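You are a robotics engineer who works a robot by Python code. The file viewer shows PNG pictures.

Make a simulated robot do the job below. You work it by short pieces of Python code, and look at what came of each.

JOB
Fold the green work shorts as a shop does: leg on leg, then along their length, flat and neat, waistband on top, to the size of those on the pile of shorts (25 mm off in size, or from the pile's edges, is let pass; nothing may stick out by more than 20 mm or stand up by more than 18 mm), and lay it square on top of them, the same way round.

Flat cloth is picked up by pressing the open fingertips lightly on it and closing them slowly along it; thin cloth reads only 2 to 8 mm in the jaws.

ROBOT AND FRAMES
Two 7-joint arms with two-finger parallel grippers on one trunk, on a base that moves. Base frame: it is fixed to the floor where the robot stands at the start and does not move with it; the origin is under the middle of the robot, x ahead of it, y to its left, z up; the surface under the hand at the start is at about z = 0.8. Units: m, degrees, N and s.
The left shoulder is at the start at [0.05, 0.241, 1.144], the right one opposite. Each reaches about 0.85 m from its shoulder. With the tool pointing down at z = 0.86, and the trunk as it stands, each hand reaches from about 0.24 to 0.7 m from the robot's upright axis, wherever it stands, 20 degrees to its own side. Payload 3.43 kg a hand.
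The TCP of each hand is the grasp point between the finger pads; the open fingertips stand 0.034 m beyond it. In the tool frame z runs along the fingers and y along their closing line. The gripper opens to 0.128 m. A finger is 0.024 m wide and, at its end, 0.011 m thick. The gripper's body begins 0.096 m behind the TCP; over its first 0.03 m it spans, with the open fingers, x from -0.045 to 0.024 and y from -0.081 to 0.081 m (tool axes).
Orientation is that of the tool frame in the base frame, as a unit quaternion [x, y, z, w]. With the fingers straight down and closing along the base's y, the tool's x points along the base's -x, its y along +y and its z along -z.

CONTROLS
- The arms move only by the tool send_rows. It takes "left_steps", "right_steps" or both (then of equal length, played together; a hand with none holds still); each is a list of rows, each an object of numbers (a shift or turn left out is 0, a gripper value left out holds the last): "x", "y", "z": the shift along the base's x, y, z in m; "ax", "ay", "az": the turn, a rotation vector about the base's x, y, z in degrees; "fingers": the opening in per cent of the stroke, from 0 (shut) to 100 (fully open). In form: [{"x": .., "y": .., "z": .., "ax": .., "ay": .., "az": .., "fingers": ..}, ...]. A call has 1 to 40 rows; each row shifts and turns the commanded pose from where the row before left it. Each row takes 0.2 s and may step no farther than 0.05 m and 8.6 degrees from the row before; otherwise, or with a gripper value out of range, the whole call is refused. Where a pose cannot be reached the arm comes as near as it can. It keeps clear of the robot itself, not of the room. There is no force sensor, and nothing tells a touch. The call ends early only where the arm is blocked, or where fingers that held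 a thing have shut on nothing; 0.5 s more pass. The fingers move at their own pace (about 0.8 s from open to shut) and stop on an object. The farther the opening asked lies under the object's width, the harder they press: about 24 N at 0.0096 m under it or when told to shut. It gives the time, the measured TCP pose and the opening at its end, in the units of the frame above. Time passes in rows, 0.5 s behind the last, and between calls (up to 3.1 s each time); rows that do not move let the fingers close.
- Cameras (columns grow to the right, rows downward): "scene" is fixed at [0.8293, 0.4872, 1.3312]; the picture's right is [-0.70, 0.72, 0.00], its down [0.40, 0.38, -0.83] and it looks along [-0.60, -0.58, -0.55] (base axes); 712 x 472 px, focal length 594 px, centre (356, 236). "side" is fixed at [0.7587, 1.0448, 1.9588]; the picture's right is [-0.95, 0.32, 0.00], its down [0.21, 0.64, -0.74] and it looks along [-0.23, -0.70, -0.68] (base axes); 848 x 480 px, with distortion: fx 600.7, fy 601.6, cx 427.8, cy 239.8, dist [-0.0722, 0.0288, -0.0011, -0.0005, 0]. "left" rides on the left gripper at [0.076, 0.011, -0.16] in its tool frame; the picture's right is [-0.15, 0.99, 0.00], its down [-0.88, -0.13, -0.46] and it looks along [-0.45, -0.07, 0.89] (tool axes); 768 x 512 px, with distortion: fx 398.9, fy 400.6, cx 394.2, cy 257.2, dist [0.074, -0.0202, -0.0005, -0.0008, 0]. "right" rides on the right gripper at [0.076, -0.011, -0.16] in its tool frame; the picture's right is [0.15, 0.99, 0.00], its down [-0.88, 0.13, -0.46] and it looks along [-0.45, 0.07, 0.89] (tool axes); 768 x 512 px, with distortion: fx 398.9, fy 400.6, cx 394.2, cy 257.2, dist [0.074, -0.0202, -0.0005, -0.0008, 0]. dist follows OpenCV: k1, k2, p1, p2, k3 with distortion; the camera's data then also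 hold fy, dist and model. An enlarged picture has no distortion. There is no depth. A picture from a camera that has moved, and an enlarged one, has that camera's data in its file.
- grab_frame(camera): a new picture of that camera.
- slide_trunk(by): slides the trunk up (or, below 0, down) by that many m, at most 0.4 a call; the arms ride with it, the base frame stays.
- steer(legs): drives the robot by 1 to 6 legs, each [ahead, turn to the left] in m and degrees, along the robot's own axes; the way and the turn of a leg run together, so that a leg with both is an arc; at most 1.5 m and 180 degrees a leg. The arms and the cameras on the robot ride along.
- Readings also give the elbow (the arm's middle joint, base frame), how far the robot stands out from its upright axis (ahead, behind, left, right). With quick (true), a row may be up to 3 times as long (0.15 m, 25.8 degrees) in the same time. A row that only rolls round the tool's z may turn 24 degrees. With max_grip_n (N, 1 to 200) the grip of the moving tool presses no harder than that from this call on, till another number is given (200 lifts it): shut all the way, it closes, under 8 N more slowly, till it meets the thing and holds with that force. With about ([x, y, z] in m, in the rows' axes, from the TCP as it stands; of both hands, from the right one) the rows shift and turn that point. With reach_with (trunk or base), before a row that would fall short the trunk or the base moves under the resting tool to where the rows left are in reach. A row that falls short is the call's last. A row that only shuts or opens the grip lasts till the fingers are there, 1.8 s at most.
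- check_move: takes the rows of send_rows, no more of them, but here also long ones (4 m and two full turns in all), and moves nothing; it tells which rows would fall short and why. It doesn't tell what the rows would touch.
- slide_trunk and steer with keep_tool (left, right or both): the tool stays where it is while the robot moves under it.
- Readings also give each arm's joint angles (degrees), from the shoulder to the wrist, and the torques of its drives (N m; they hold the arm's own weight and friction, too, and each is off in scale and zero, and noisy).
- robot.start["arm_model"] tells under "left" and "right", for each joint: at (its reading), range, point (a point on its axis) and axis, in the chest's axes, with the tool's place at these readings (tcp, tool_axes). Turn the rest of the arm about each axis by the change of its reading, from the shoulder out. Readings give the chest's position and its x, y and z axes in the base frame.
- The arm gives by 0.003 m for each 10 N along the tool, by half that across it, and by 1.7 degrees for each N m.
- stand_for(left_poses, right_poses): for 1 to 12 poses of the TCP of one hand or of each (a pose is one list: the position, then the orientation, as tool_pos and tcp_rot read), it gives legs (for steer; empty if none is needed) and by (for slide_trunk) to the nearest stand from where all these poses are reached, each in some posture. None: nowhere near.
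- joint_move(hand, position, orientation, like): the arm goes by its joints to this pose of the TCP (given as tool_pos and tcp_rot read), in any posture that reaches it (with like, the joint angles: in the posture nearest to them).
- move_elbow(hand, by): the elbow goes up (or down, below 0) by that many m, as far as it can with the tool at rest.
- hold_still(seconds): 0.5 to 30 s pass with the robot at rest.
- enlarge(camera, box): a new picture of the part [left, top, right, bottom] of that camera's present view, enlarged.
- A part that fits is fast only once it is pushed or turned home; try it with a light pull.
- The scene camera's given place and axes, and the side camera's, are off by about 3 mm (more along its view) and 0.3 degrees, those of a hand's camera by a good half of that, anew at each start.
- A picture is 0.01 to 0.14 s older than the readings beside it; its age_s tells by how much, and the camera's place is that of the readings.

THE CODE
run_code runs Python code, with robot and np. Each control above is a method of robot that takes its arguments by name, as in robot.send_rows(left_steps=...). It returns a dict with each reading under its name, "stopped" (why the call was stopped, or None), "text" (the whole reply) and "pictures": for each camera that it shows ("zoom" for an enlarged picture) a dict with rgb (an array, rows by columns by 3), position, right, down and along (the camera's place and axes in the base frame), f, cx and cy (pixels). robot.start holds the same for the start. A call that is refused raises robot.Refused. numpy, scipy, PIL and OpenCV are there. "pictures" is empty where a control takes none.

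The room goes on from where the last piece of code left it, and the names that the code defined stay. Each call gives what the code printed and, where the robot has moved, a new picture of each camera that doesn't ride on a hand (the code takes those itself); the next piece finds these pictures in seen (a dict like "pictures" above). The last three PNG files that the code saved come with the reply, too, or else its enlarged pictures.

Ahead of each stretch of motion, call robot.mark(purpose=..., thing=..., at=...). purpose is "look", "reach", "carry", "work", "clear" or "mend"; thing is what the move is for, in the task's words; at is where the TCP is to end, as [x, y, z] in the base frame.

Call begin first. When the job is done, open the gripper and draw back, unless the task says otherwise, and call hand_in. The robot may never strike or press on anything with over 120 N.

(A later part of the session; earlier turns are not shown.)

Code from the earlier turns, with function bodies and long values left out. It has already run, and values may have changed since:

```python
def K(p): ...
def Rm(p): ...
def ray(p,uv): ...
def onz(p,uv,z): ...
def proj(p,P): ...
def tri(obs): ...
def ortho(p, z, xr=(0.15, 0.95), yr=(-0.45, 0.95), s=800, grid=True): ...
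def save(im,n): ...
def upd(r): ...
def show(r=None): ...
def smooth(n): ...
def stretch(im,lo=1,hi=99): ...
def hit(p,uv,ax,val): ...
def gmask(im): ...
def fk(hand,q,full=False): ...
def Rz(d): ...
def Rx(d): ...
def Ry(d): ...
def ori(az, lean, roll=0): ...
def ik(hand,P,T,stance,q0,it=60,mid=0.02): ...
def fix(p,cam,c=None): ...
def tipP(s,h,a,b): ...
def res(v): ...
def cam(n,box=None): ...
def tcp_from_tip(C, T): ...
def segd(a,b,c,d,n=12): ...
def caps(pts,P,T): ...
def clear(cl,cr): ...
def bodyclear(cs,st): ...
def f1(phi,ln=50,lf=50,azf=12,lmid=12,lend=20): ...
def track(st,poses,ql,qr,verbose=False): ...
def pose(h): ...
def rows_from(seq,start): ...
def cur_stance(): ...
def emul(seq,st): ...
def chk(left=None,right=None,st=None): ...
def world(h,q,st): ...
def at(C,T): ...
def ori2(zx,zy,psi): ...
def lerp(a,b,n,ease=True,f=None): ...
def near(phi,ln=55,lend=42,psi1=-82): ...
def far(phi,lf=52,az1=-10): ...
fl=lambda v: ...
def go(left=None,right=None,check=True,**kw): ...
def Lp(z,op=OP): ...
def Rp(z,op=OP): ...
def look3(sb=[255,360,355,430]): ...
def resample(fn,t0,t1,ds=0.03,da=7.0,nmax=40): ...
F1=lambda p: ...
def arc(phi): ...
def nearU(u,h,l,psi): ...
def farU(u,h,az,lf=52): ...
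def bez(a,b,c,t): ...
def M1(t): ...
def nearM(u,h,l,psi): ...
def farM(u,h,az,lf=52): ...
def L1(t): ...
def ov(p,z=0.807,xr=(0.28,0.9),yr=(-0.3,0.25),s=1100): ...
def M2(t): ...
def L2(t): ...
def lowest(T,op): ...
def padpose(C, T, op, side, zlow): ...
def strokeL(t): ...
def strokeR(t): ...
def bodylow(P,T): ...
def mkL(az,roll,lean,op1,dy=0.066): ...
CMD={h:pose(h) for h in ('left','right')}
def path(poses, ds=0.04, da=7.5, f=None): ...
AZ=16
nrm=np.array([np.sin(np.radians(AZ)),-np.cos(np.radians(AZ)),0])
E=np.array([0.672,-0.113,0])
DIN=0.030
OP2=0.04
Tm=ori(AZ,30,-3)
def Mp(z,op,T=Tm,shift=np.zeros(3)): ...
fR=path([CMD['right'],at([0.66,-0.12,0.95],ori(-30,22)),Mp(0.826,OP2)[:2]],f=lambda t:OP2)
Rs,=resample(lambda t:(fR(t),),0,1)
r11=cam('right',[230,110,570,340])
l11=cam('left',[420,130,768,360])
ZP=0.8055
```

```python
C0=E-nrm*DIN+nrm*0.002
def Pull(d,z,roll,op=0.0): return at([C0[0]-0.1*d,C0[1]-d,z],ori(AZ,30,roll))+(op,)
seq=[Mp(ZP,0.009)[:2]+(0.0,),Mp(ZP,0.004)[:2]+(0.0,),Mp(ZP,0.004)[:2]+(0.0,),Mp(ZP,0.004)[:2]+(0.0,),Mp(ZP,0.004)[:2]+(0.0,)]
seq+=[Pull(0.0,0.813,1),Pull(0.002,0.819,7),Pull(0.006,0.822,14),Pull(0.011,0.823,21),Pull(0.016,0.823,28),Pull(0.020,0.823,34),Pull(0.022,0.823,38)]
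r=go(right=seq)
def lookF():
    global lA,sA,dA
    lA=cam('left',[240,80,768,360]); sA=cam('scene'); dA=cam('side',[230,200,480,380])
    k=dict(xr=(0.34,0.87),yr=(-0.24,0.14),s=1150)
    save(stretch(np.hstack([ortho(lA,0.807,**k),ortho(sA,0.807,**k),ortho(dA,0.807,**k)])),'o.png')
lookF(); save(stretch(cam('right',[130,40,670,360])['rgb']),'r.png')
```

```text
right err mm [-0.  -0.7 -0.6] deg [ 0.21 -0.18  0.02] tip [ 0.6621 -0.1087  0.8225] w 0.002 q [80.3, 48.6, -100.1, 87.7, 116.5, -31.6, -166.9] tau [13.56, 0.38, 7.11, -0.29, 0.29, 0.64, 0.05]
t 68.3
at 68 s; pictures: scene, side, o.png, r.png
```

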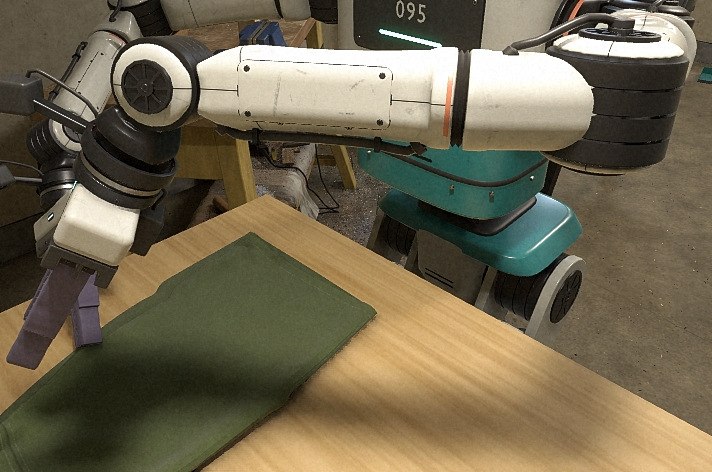

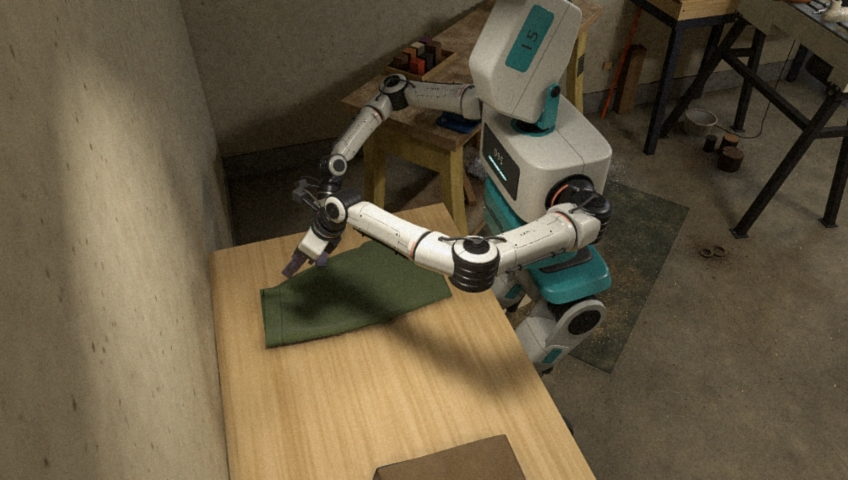

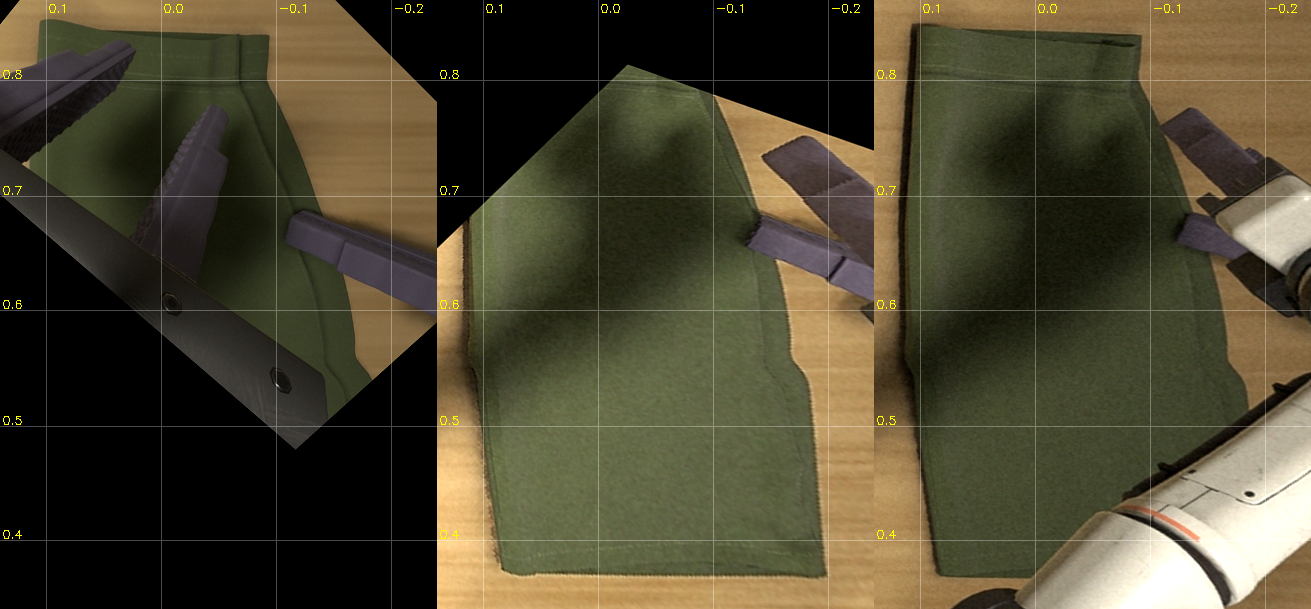

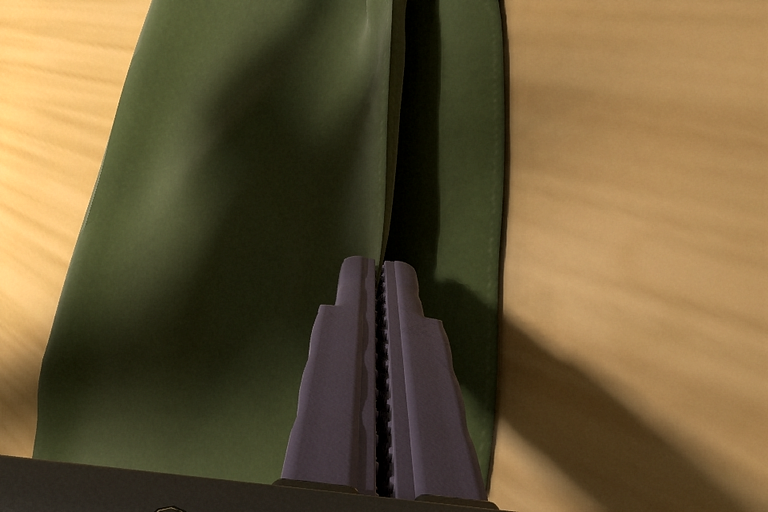

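```python
def Pull2(d,az,z=0.821): return at([C0[0]-0.0022+0.12*(d-0.022),C0[1]-d,z],ori(az,30,38))+(0.0,)
r=go(right=[Pull2(0.026,14),Pull2(0.032,12),Pull2(0.038,10),Pull2(0.042,9),Pull2(0.044,8)])
lookF(); save(stretch(cam('right',[130,40,670,360])['rgb']),'r.png')
```

```text
right err mm [-0.6 -0.5 -0. ] deg [-0.09  0.01  0.02] tip [ 0.6641 -0.1306  0.8209] w 0.002 q [86.0, 51.6, -108.8, 93.1, 109.0, -23.6, -152.5] tau [13.26, 0.61, 7.2, -0.99, 0.14, 0.81, 0.02]
t 69.7
at 70 s; pictures: scene, side, o.png, r.png
```

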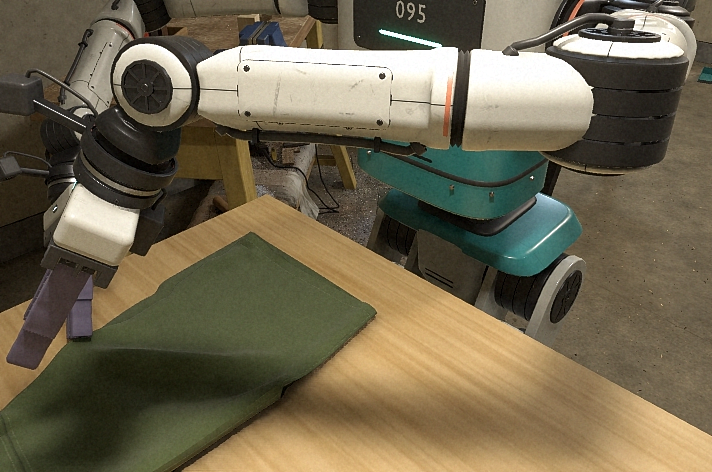

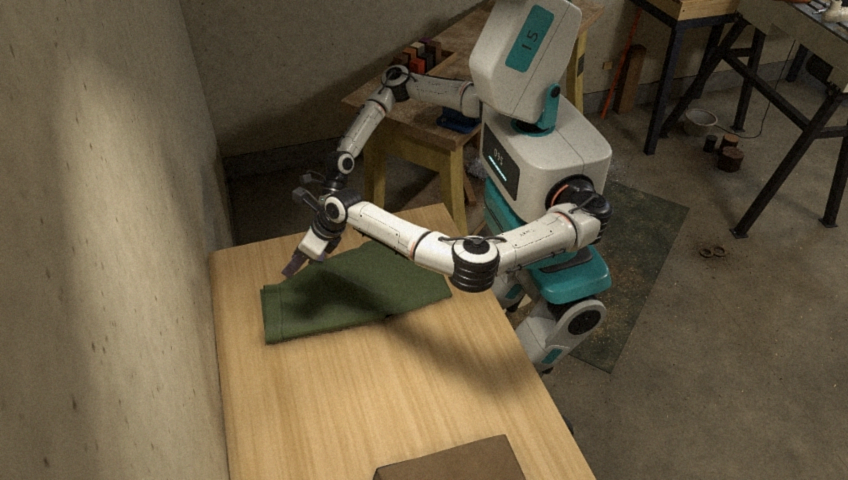

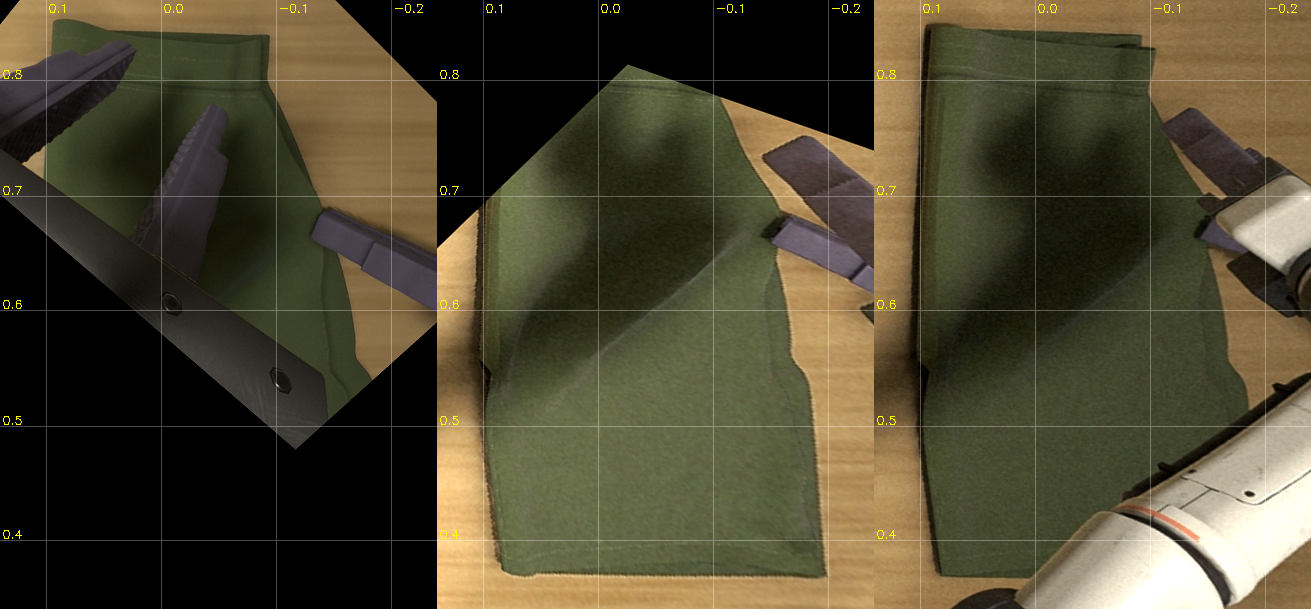

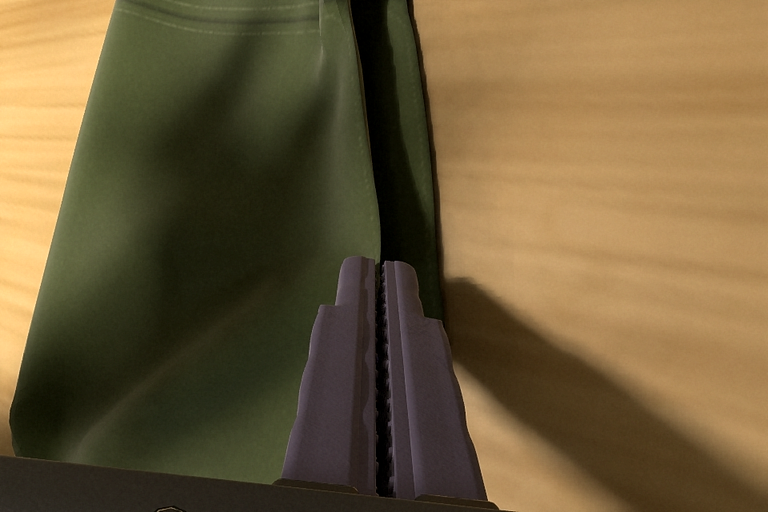

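```python
P0_,T0_=CMD['right']
seq=[(P0_,T0_,0.02),(P0_,T0_,0.02),(P0_+[0,-0.004,0.006],T0_,0.02),(P0_+[-0.002,-0.012,0.016],T0_,0.024)]
AZ=6; nrm=np.array([np.sin(np.radians(AZ)),-np.cos(np.radians(AZ)),0]); E=np.array([0.505,-0.168,0]); DIN=0.031; OP2=0.04
Tm=ori(AZ,20,-3)
def Mp(z,op):
    C=E-nrm*DIN+nrm*op/2; C=np.array([C[0],C[1],z]); v=Tm@np.array([0,-op/2,0]); C[2]-=v[2]
    return at(C,Tm)+(op,)
fR=path([seq[-1][:2],(seq[-1][0]+[-0.06,-0.03,0.05],ori(7,25,18)),Mp(0.832,OP2)[:2]],f=lambda t:OP2)
Rs,=resample(lambda t:(fR(t),),0,1)
robot.mark(purpose='mend',thing='green work shorts: draw the top leg out to the lower leg\'s edge',at=fl(Mp(0.805,OP2)[0]))
r=go(right=seq+Rs)
lookF(); r12=cam('right',[130,40,670,360]); save(stretch(r12['rgb']),'r.png'); save(stretch(ortho(r12,0.81,xr=(0.44,0.72),yr=(-0.23,-0.05),s=3000)),'z1.png')
```

```text
right err mm [-0.4 -0.9  0.9] deg [-0.04 -0.28  0.11] tip [ 0.5036 -0.158   0.834 ] w 0.0398 q [109.4, 39.9, -123.0, 128.7, 66.8, -65.7, -92.7] tau [10.0, -0.94, 5.69, -1.54, -0.23, -0.03, -0.01]
t 73.2
at 73 s; pictures: scene, side, o.png, r.png, z1.png
```

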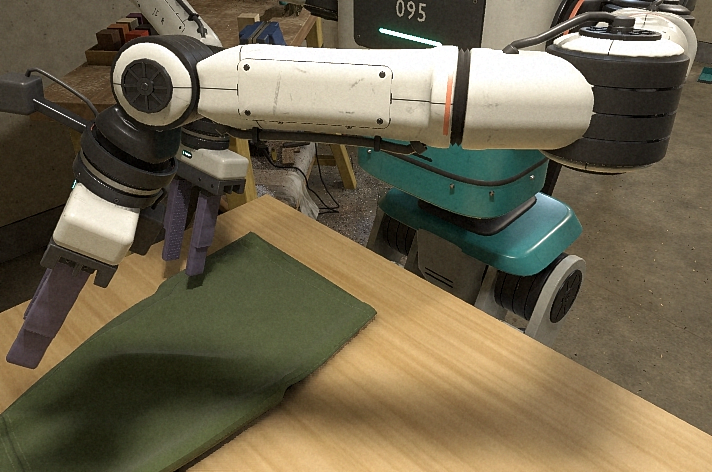

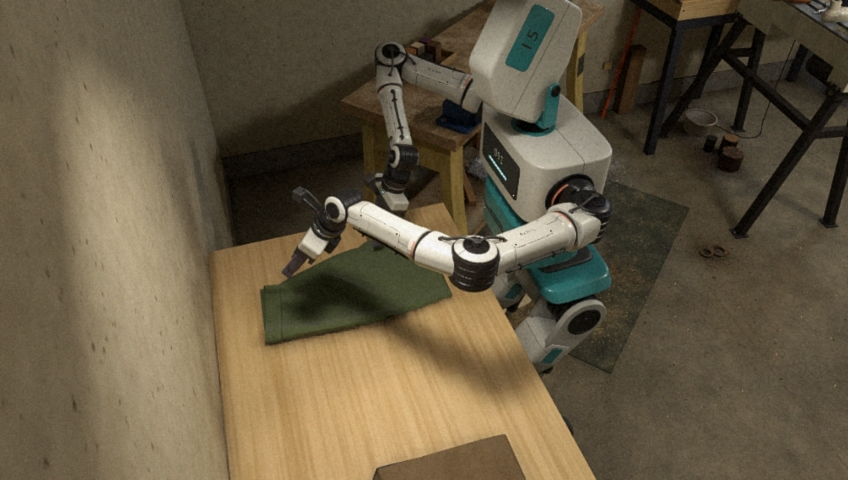

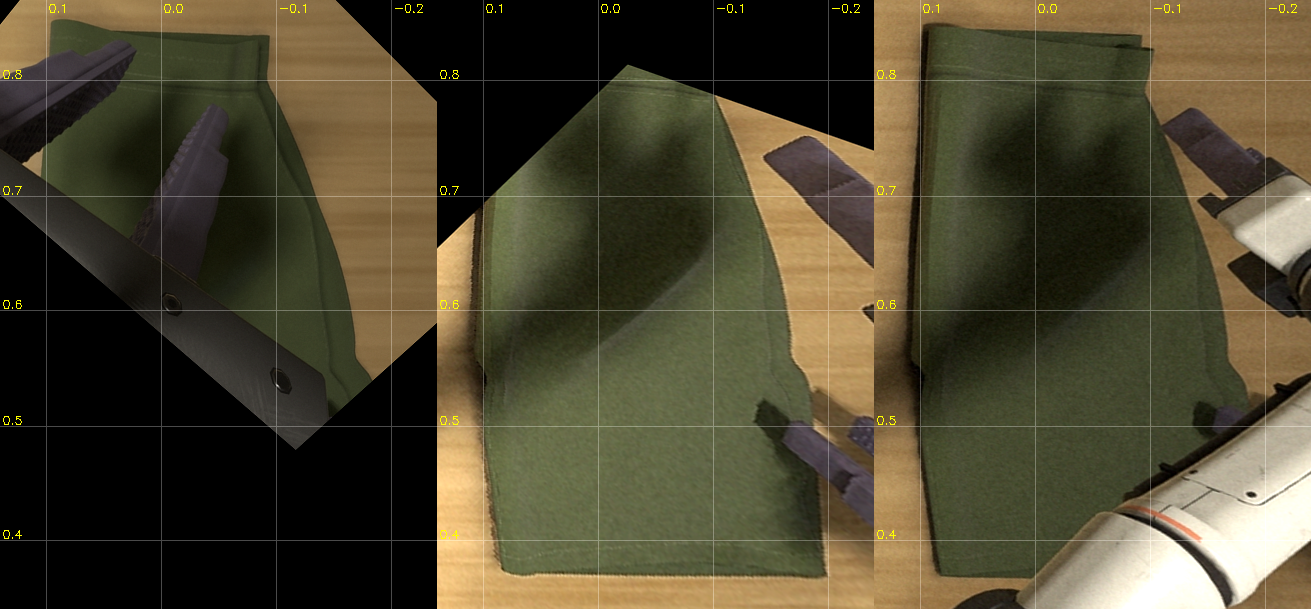

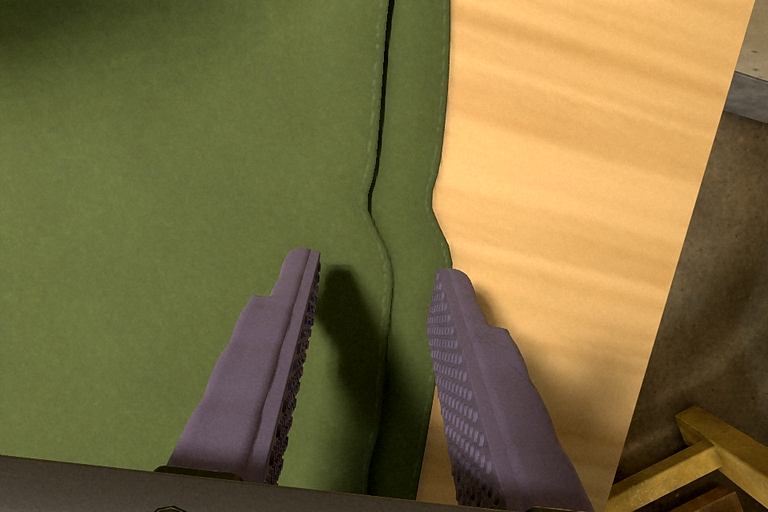

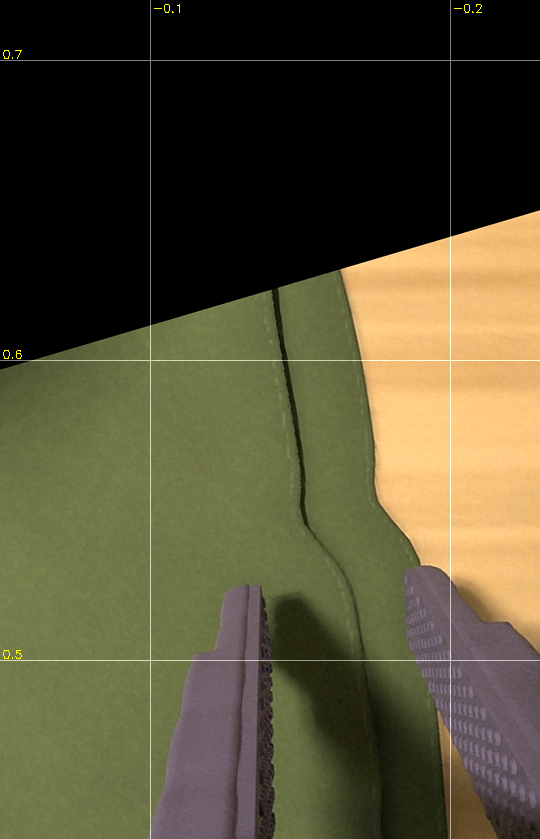

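```python
Tm=ori(AZ,20,1); ZP=0.805
r=go(right=[Mp(0.82,OP2),Mp(0.809,OP2),Mp(ZP,OP2),Mp(ZP,OP2)]+[Mp(ZP,o) for o in np.linspace(OP2,0.016,7)[1:]])
save(stretch(cam('right',[230,110,570,340])['rgb']),'r.png'); save(stretch(cam('scene',[130,230,270,330])['rgb']),'z1.png')
```

```text
right err mm [-0.4 -0.2  0.2] deg [ 0.16 -0.23  0.02] tip [ 0.5023 -0.1452  0.8051] w 0.0165 q [104.2, 40.8, -123.6, 127.6, 61.2, -61.1, -90.6] tau [9.98, 0.37, 5.48, -0.74, -0.27, 0.16, 0.03]
t 75.5
at 76 s; pictures: scene, side, r.png, z1.png
```

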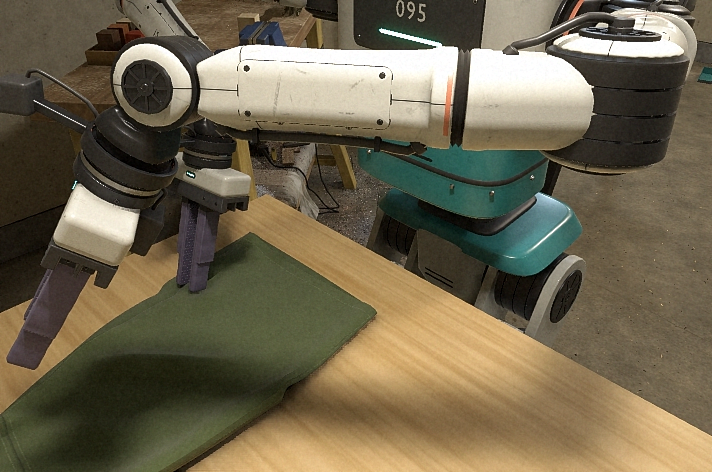

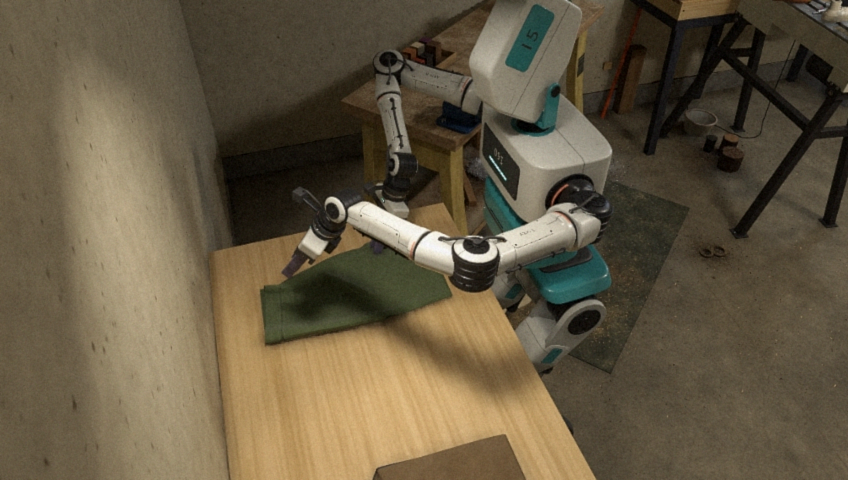

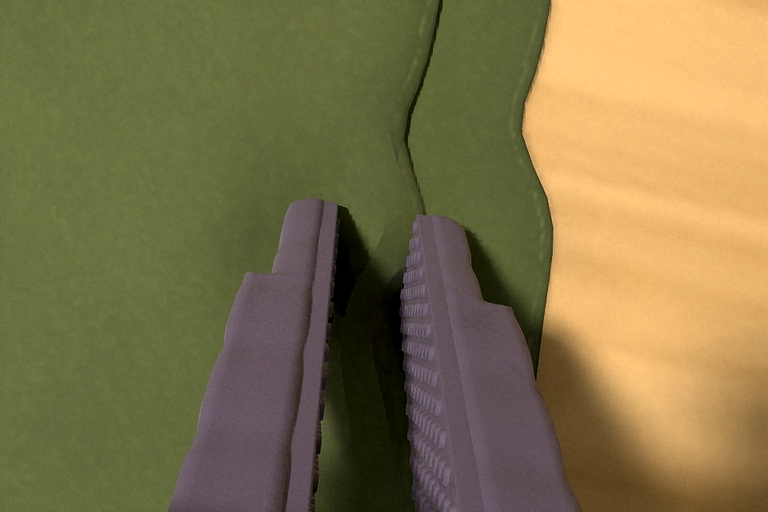

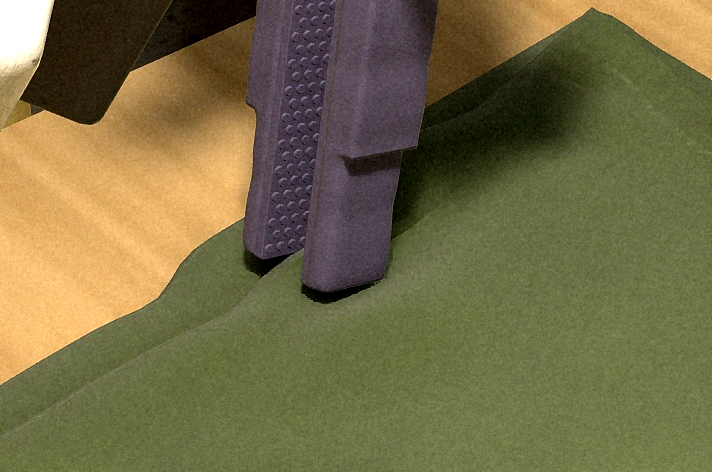

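```python
C0=E-nrm*DIN+nrm*0.002
def Pull(d,z,roll,op=0.0): return at([C0[0],C0[1]-d,z],ori(AZ,20,roll))+(op,)
seq=[Mp(ZP,0.009)[:2]+(0.0,)]+[Mp(ZP,0.004)[:2]+(0.0,)]*4
seq+=[Pull(0.0,0.813,3),Pull(0.003,0.819,8),Pull(0.009,0.822,14),Pull(0.016,0.823,20),Pull(0.022,0.823,26),Pull(0.027,0.822,31),Pull(0.029,0.821,34)]
r=go(right=seq)
lookF(); r12=cam('right',[130,40,670,360]); save(stretch(r12['rgb']),'r.png'); save(stretch(cam('scene',[130,210,400,420])['rgb']),'z1.png')
```

```text
right err mm [-0.3 -0.2 -0.6] deg [ 0.01  0.13 -0.15] tip [ 0.5016 -0.1683  0.8204] w 0.0025 q [98.2, 71.9, -122.2, 122.2, 93.0, -30.6, -138.0] tau [8.13, -0.08, 6.19, -0.24, 0.2, 0.73, -0.09]
t 78.3
at 79 s; pictures: scene, side, o.png, r.png, z1.png
```

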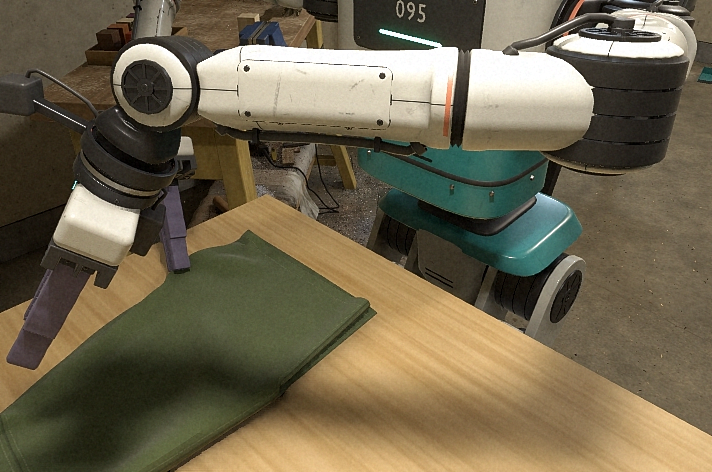

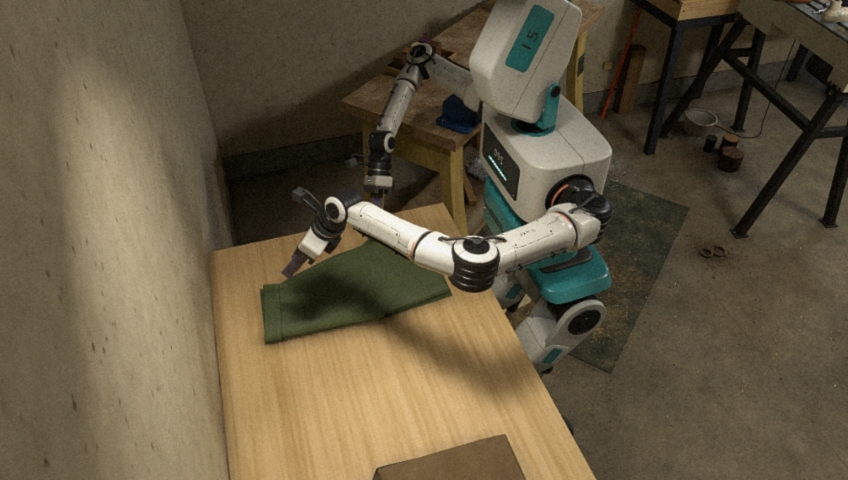

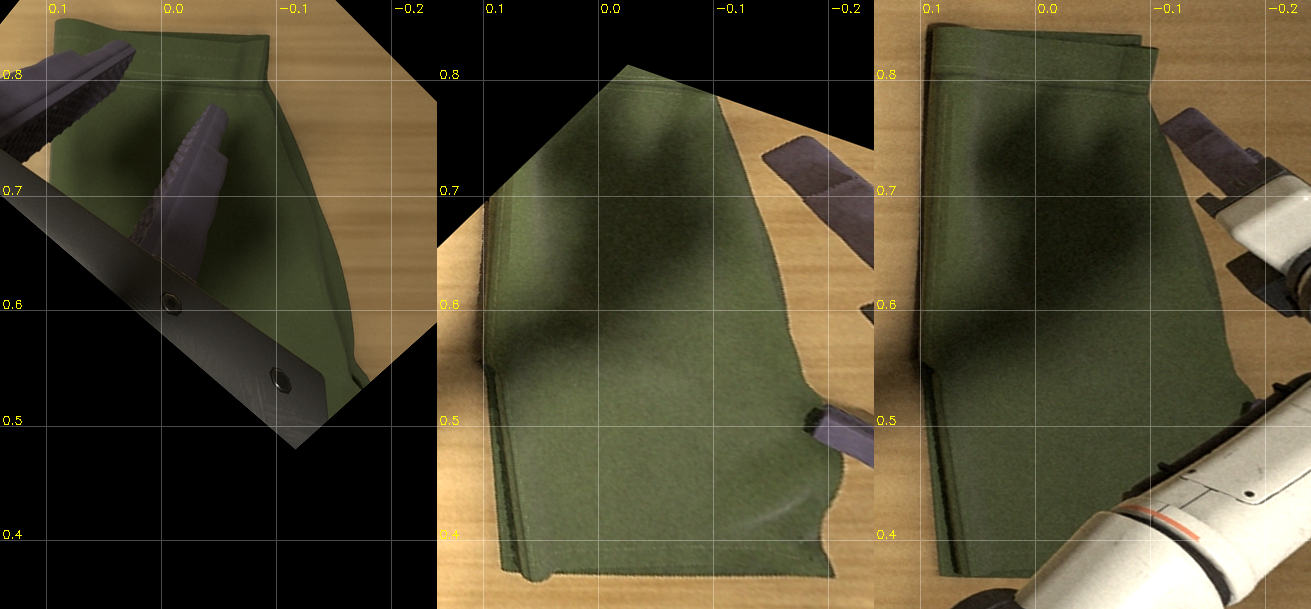

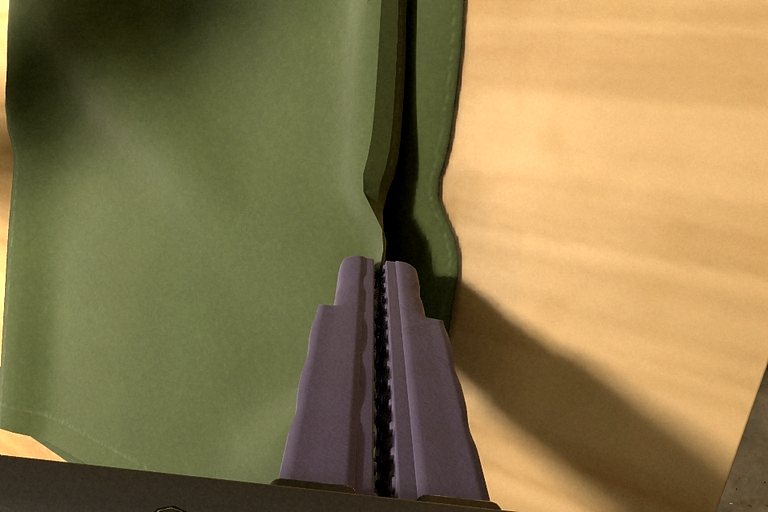

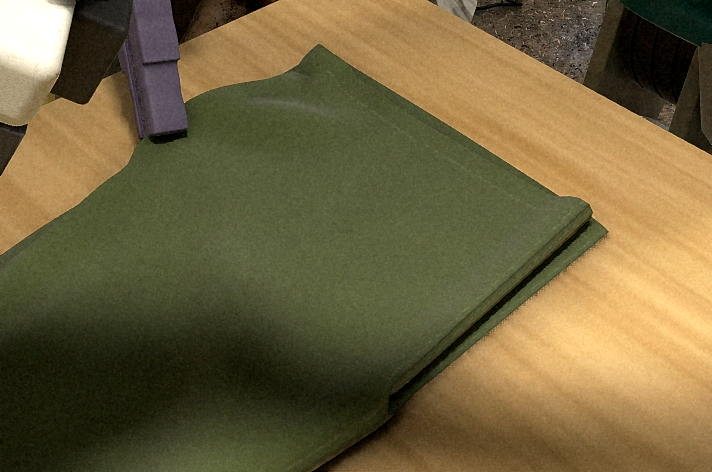

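```python
def lay(h,y,lean,roll,xl=0.428,sep=0.223):
    T=ori(0,lean,roll); return at([xl,y,0.828+h],T),at([xl+sep,y,0.828+h],T)
def layposes(lean,r0,r1):
    out=[]
    for t in np.linspace(0,1,6):
        a,b=lay(0.30*(1-t)+0.012*t,0.80*(1-t)+0.515*t,lean,r0+(r1-r0)*t); out.append((a[0],a[1],b[0],b[1]))
    return out
for st in [(0.03,0.25,45,1.2),(0.03,0.30,40,1.2),(0.03,0.35,35,1.2),(0.03,0.35,45,1.2),(0.03,0.40,30,1.2),(0.03,0.40,40,1.2),(0.05,0.45,25,1.2),(0.03,0.35,40,1.144),(0.03,0.40,35,1.144)]:
    for lean,r0,r1 in ((10,45,45),(10,60,45),(25,50,45)):
        print(st,lean,r0,track(st,layposes(lean,r0,r1),[100,10,-100,60,-110,60,60],[100,10,-100,60,80,-50,-60]))
```

```text
(0.03, 0.25, 45, 1.2) 10 45 [ 0.028  0.025  0.05  -0.033]
(0.03, 0.25, 45, 1.2) 10 60 [ 0.028  0.     0.065 -0.033]
(0.03, 0.25, 45, 1.2) 25 50 [ 0.     0.     0.047 -0.019]
(0.03, 0.3, 40, 1.2) 10 45 [ 0.047  0.006  0.049 -0.034]
(0.03, 0.3, 40, 1.2) 10 60 [ 0.046  0.     0.066 -0.034]
(0.03, 0.3, 40, 1.2) 25 50 [ 0.     0.     0.048 -0.026]
(0.03, 0.35, 35, 1.2) 10 45 [ 0.071  0.     0.055 -0.035]
(0.03, 0.35, 35, 1.2) 10 60 [ 0.071  0.     0.067 -0.035]
(0.03, 0.35, 35, 1.2) 25 50 [ 0.009  0.     0.048 -0.032]
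(0.03, 0.35, 45, 1.2) 10 45 [ 0.157  0.     0.065 -0.038]
(0.03, 0.35, 45, 1.2) 10 60 [ 0.157  0.     0.067 -0.038]
(0.03, 0.35, 45, 1.2) 25 50 [ 0.068  0.     0.048 -0.036]
(0.03, 0.4, 30, 1.2) 10 45 [ 0.101  0.     0.057 -0.036]
(0.03, 0.4, 30, 1.2) 10 60 [ 0.1    0.     0.066 -0.036]
(0.03, 0.4, 30, 1.2) 25 50 [ 0.036  0.     0.048 -0.035]
(0.03, 0.4, 40, 1.2) 10 45 [ 0.183  0.     0.065 -0.039]
(0.03, 0.4, 40, 1.2) 10 60 [ 0.183  0.     0.067 -0.039]
(0.03, 0.4, 40, 1.2) 25 50 [ 0.101  0.     0.048 -0.04 ]
(0.05, 0.45, 25, 1.2) 10 45 [ 0.118  0.     0.062 -0.035]
(0.05, 0.45, 25, 1.2) 10 60 [ 0.118  0.     0.065 -0.035]
(0.05, 0.45, 25, 1.2) 25 50 [ 0.065  0.     0.048 -0.035]
(0.03, 0.35, 40, 1.144) 10 45 [ 0.107  0.     0.057 -0.032]
(0.03, 0.35, 40, 1.144) 10 60 [ 0.107  0.     0.067 -0.032]
(0.03, 0.35, 40, 1.144) 25 50 [ 0.038  0.     0.048 -0.031]
(0.03, 0.4, 35, 1.144) 10 45 [ 0.133  0.     0.058 -0.034]
(0.03, 0.4, 35, 1.144) 10 60 [ 0.133  0.     0.066 -0.032]
(0.03, 0.4, 35, 1.144) 25 50 [ 0.069  0.     0.048 -0.032]
at 79 s; pictures: none, as the robot has not moved
```

```python
res_=[]
for bx,by in ((0.04,0.12),(0.04,0.17),(0.04,0.22),(0.04,0.27)):
  for hd in (32,40,48):
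    for lean,r0,r1 in ((15,60,35),(25,55,35)):
        st=(bx,by,hd,1.17); print(st,lean,r0,track(st,layposes(lean,r0,r1),[100,10,-100,60,-110,60,60],[100,10,-100,60,80,-50,-60]))
```

```text
(0.04, 0.12, 32, 1.17) 15 60 [ 0.     0.695  0.037 -0.04 ]
(0.04, 0.12, 32, 1.17) 25 55 [ 0.     0.263  0.034 -0.034]
(0.04, 0.12, 40, 1.17) 15 60 [ 0.     0.341  0.041 -0.036]
(0.04, 0.12, 40, 1.17) 25 55 [ 0.     0.313  0.026 -0.029]
(0.04, 0.12, 48, 1.17) 15 60 [ 0.     0.387  0.006 -0.031]
(0.04, 0.12, 48, 1.17) 25 55 [ 0.     0.335  0.005 -0.03 ]
(0.04, 0.17, 32, 1.17) 15 60 [ 0.     0.717  0.035 -0.05 ]
(0.04, 0.17, 32, 1.17) 25 55 [ 0.     0.12   0.035 -0.028]
(0.04, 0.17, 40, 1.17) 15 60 [ 0.     0.493  0.041 -0.045]
(0.04, 0.17, 40, 1.17) 25 55 [ 0.     0.306  0.029 -0.03 ]
(0.04, 0.17, 48, 1.17) 15 60 [ 0.     0.427 -0.019 -0.034]
(0.04, 0.17, 48, 1.17) 25 55 [ 0.     0.379 -0.016 -0.031]
(0.04, 0.22, 32, 1.17) 15 60 [ 0.     0.533  0.039 -0.048]
(0.04, 0.22, 32, 1.17) 25 55 [ 0.     0.06   0.035 -0.029]
(0.04, 0.22, 40, 1.17) 15 60 [0.    0.018 0.049 0.009]
(0.04, 0.22, 40, 1.17) 25 55 [ 0.     0.379  0.032 -0.036]
(0.04, 0.22, 48, 1.17) 15 60 [ 0.     0.     0.06  -0.009]
(0.04, 0.22, 48, 1.17) 25 55 [0.    0.    0.048 0.006]
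(0.04, 0.27, 32, 1.17) 15 60 [ 0.     0.009  0.048 -0.006]
(0.04, 0.27, 32, 1.17) 25 55 [ 0.     0.003  0.034 -0.023]
(0.04, 0.27, 40, 1.17) 15 60 [ 0.     0.     0.06  -0.008]
(0.04, 0.27, 40, 1.17) 25 55 [0.    0.    0.048 0.004]
(0.04, 0.27, 48, 1.17) 15 60 [ 0.     0.     0.06  -0.026]
(0.04, 0.27, 48, 1.17) 25 55 [ 0.     0.     0.048 -0.011]
at 79 s; pictures: none, as the robot has not moved
```

```python
P0_,T0_=CMD['right']
rel=[(P0_,T0_,0.022),(P0_,T0_,0.022),(P0_+[0,-0.008,0.002],T0_,0.022),(P0_+[0,-0.02,0.012],T0_,0.026)]
XV=0.570; OPV=0.058; TV=ori(-90,20); YL,YR=0.080,-0.148
def VL(z,op=OPV): return at([XV,YL,z],TV)+(op,)
def VR(z,op=OPV): return at([XV,YR,z],TV)+(op,)
fR=path([rel[-1][:2],(rel[-1][0]+[0.02,-0.01,0.09],ori(-40,20,12)),VR(0.85)[:2]],f=lambda t:OPV)
fL=path([CMD['left'],at([0.62,0.08,0.95],ori(-62,28)),VL(0.85)[:2]],f=lambda t:OPV)
Ls,Rs=resample(lambda t:(fL(t),fR(t)),0,1); print(len(Ls))
robot.mark(purpose='reach',thing='green work shorts at the cross-fold line',at=fl(VR(0.804)[0]))
r=go([CMD['left']]*4+Ls,rel+Rs)
rB=cam('right'); lB=cam('left'); sB=cam('scene'); dB=cam('side',[230,200,480,380])
k=dict(xr=(0.34,0.87),yr=(-0.24,0.14),s=1150)
save(stretch(np.hstack([ortho(sB,0.807,**k),ortho(dB,0.807,**k)])),'o.png'); save(np.vstack([rB['rgb'],lB['rgb']]),'r.png')
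```

```text
17
left err mm [-0.3 -0.2 -0.2] deg [ 0.04 -0.27 -0.12] tip [0.5699 0.0799 0.8498] w 0.0577 q [89.0, 35.6, -95.2, 95.6, -81.1, 66.9, -32.3] tau [13.1, -0.36, 6.75, 1.09, 0.36, -0.42, 0.14]
right err mm [-0.7  0.3 -0.3] deg [-0.2   0.16 -0.03] tip [ 0.5692 -0.1478  0.8497] w 0.0577 q [100.9, 18.9, -111.8, 88.3, 93.2, -91.0, -23.4] tau [14.61, 1.17, 6.45, -2.45, -0.14, -0.41, 0.1]
t 83.7
at 84 s; pictures: scene, side, o.png, r.png
```

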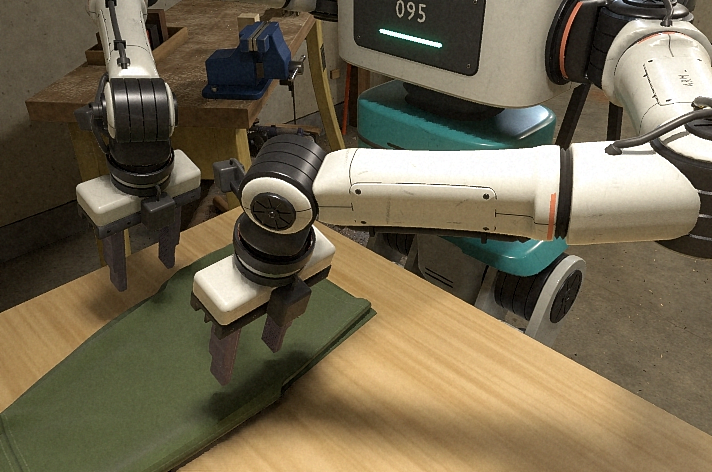

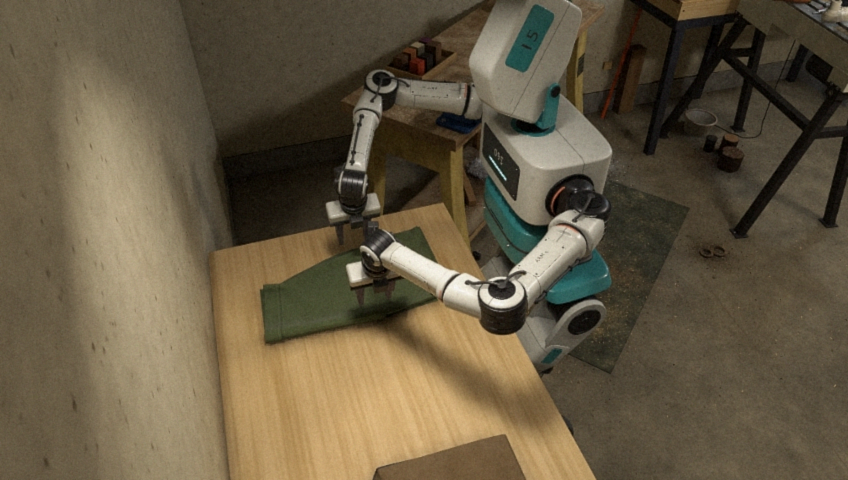

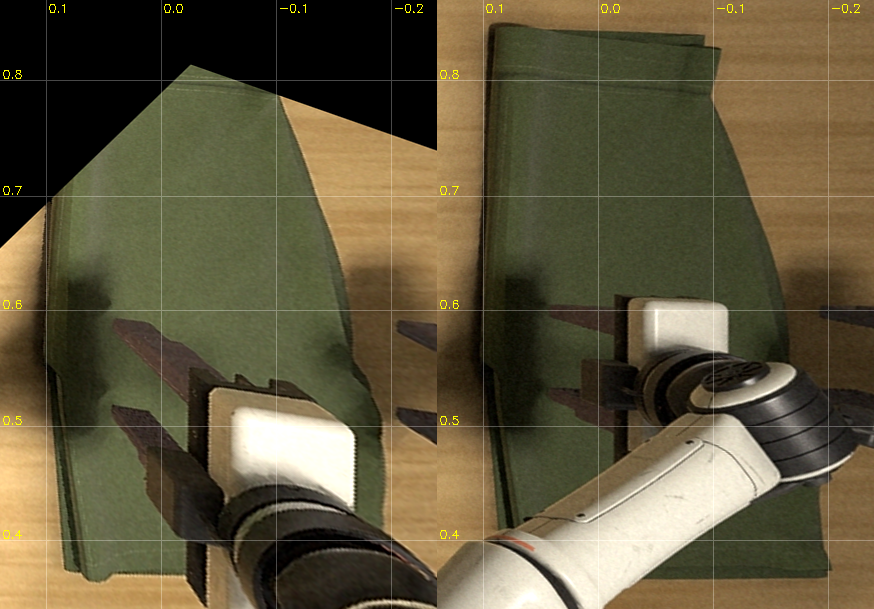

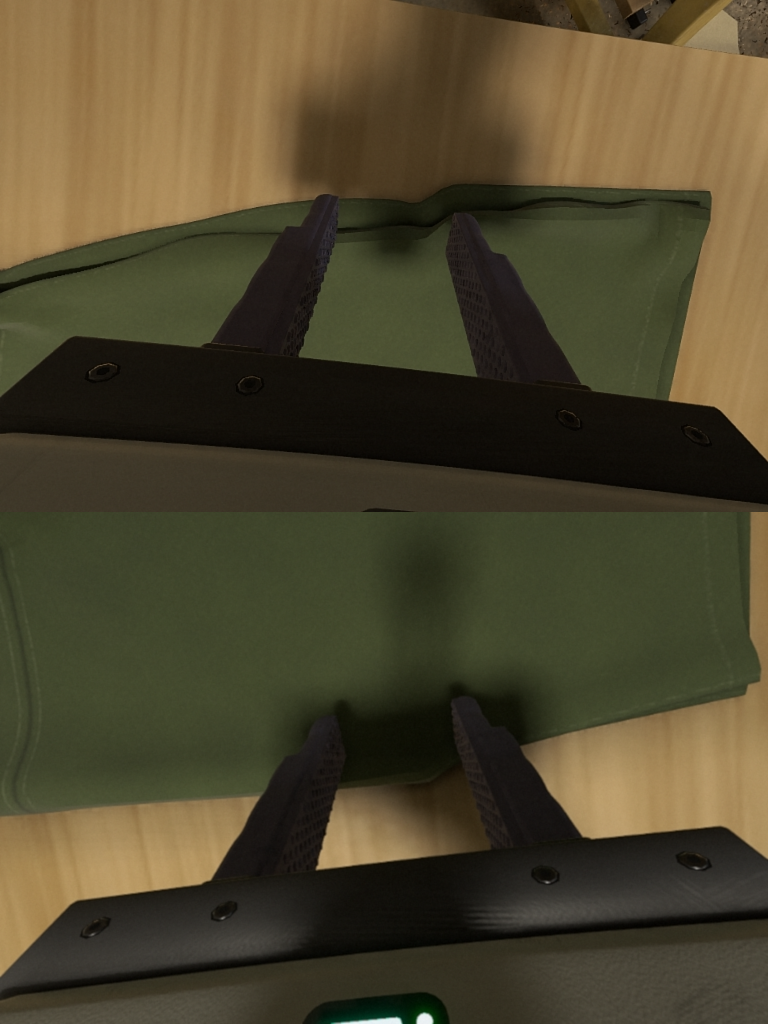

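```python
rz_=cam('right',[0,120,768,340]); 
k=dict(xr=(0.34,0.87),yr=(-0.24,0.14),s=1600)
a=ortho(rB,0.807,**k); b=ortho(lB,0.807,**k)
save(stretch(np.hstack([a,b])),'o.png')
save(stretch(cam('scene',[0,260,200,440])['rgb']),'z1.png'); save(stretch(cam('side',[250,265,350,355])['rgb']),'z2.png')
```

```text
at 84 s; pictures: o.png, z1.png, z2.png
```

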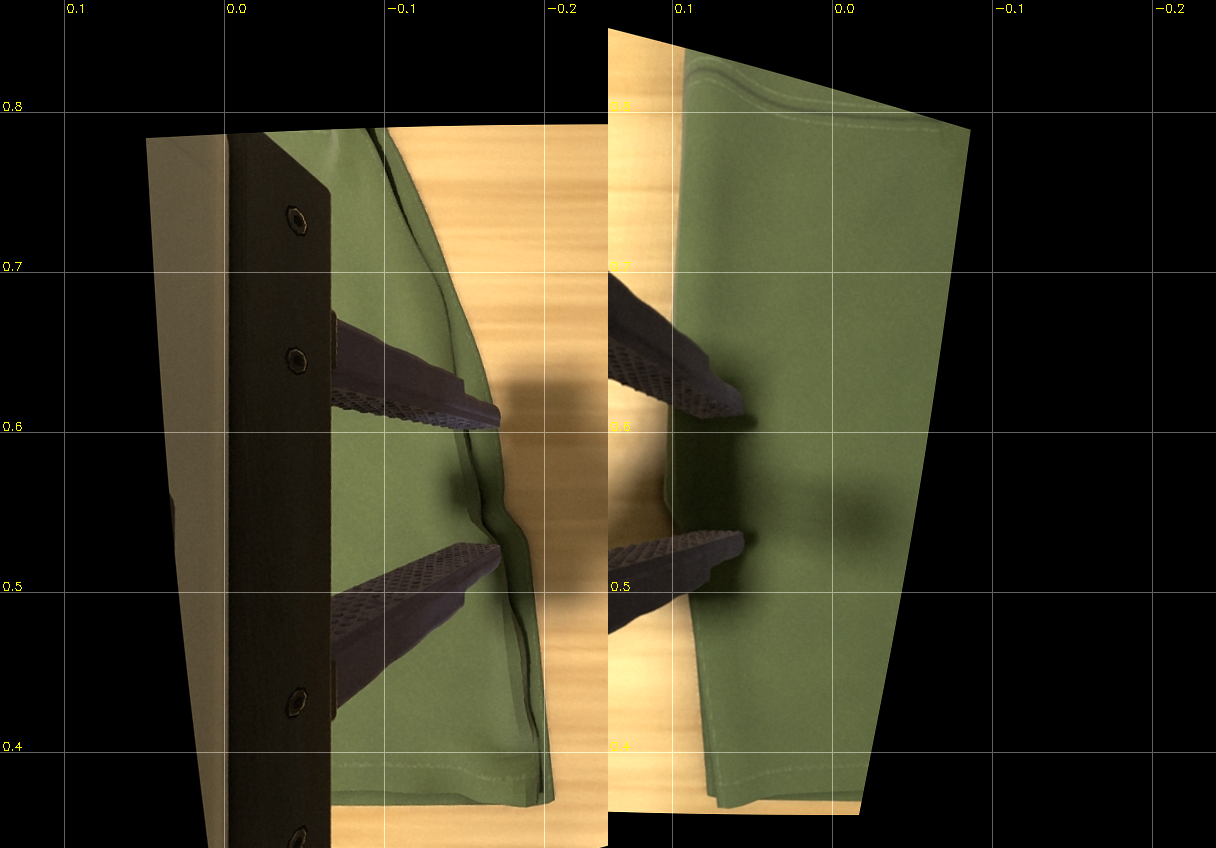

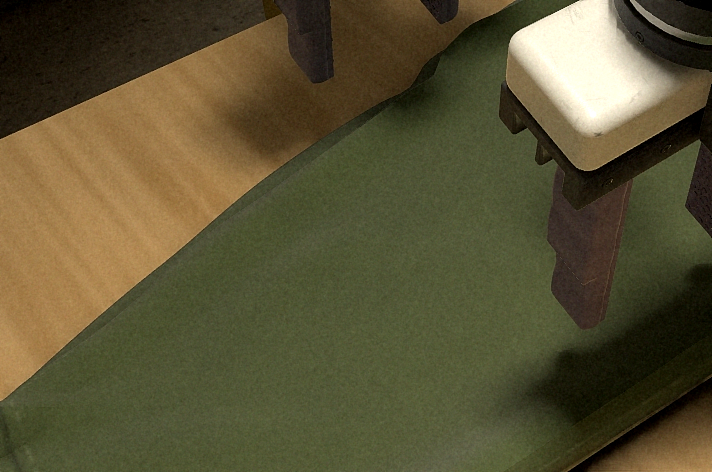

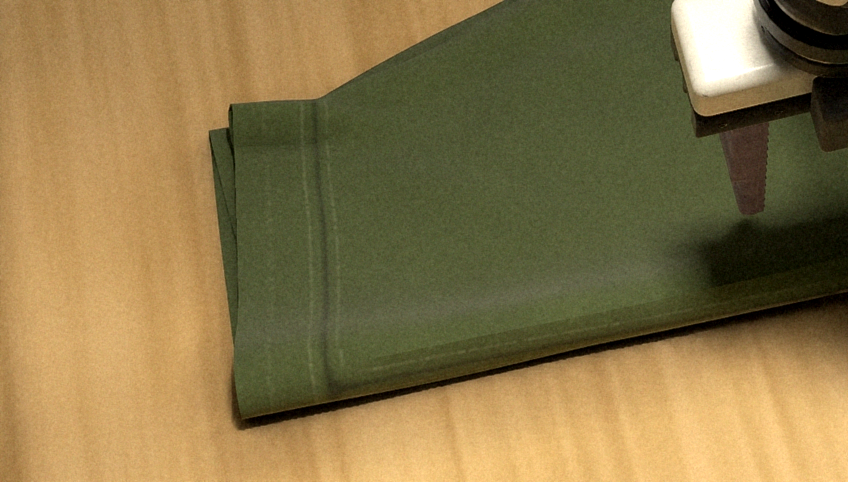

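```python
YL,YR=0.074,-0.138; ZV=0.8035
ops=np.linspace(OPV,0.022,10)[1:]
zs_=[0.835,0.818,0.808,ZV,ZV]
r=go([VL(z) for z in zs_]+[VL(ZV,o) for o in ops],[VR(z) for z in zs_]+[VR(ZV,o) for o in ops])
save(stretch(cam('right',[230,100,570,330])['rgb']),'r.png'); save(stretch(cam('scene',[210,310,350,430])['rgb']),'z1.png'); save(stretch(cam('side',[345,275,425,335])['rgb']),'z2.png')
```

```text
left err mm [-0.4  0.3  0.9] deg [-0.03  0.01  0.08] tip [0.5696 0.0743 0.8044] w 0.0224 q [84.3, 33.8, -97.0, 93.3, -84.4, 63.0, -33.0] tau [11.42, 0.35, 5.56, 1.51, 0.24, -0.21, 0.13]
right err mm [0.  0.5 1.2] deg [-0.44 -0.08  0.01] tip [ 0.5701 -0.1377  0.8048] w 0.0221 q [95.6, 16.1, -113.1, 85.2, 89.6, -87.9, -22.1] tau [13.03, 0.02, 5.54, -2.0, -0.02, -0.19, 0.05]
t 88.9
at 89 s; pictures: scene, side, r.png, z1.png, z2.png
```

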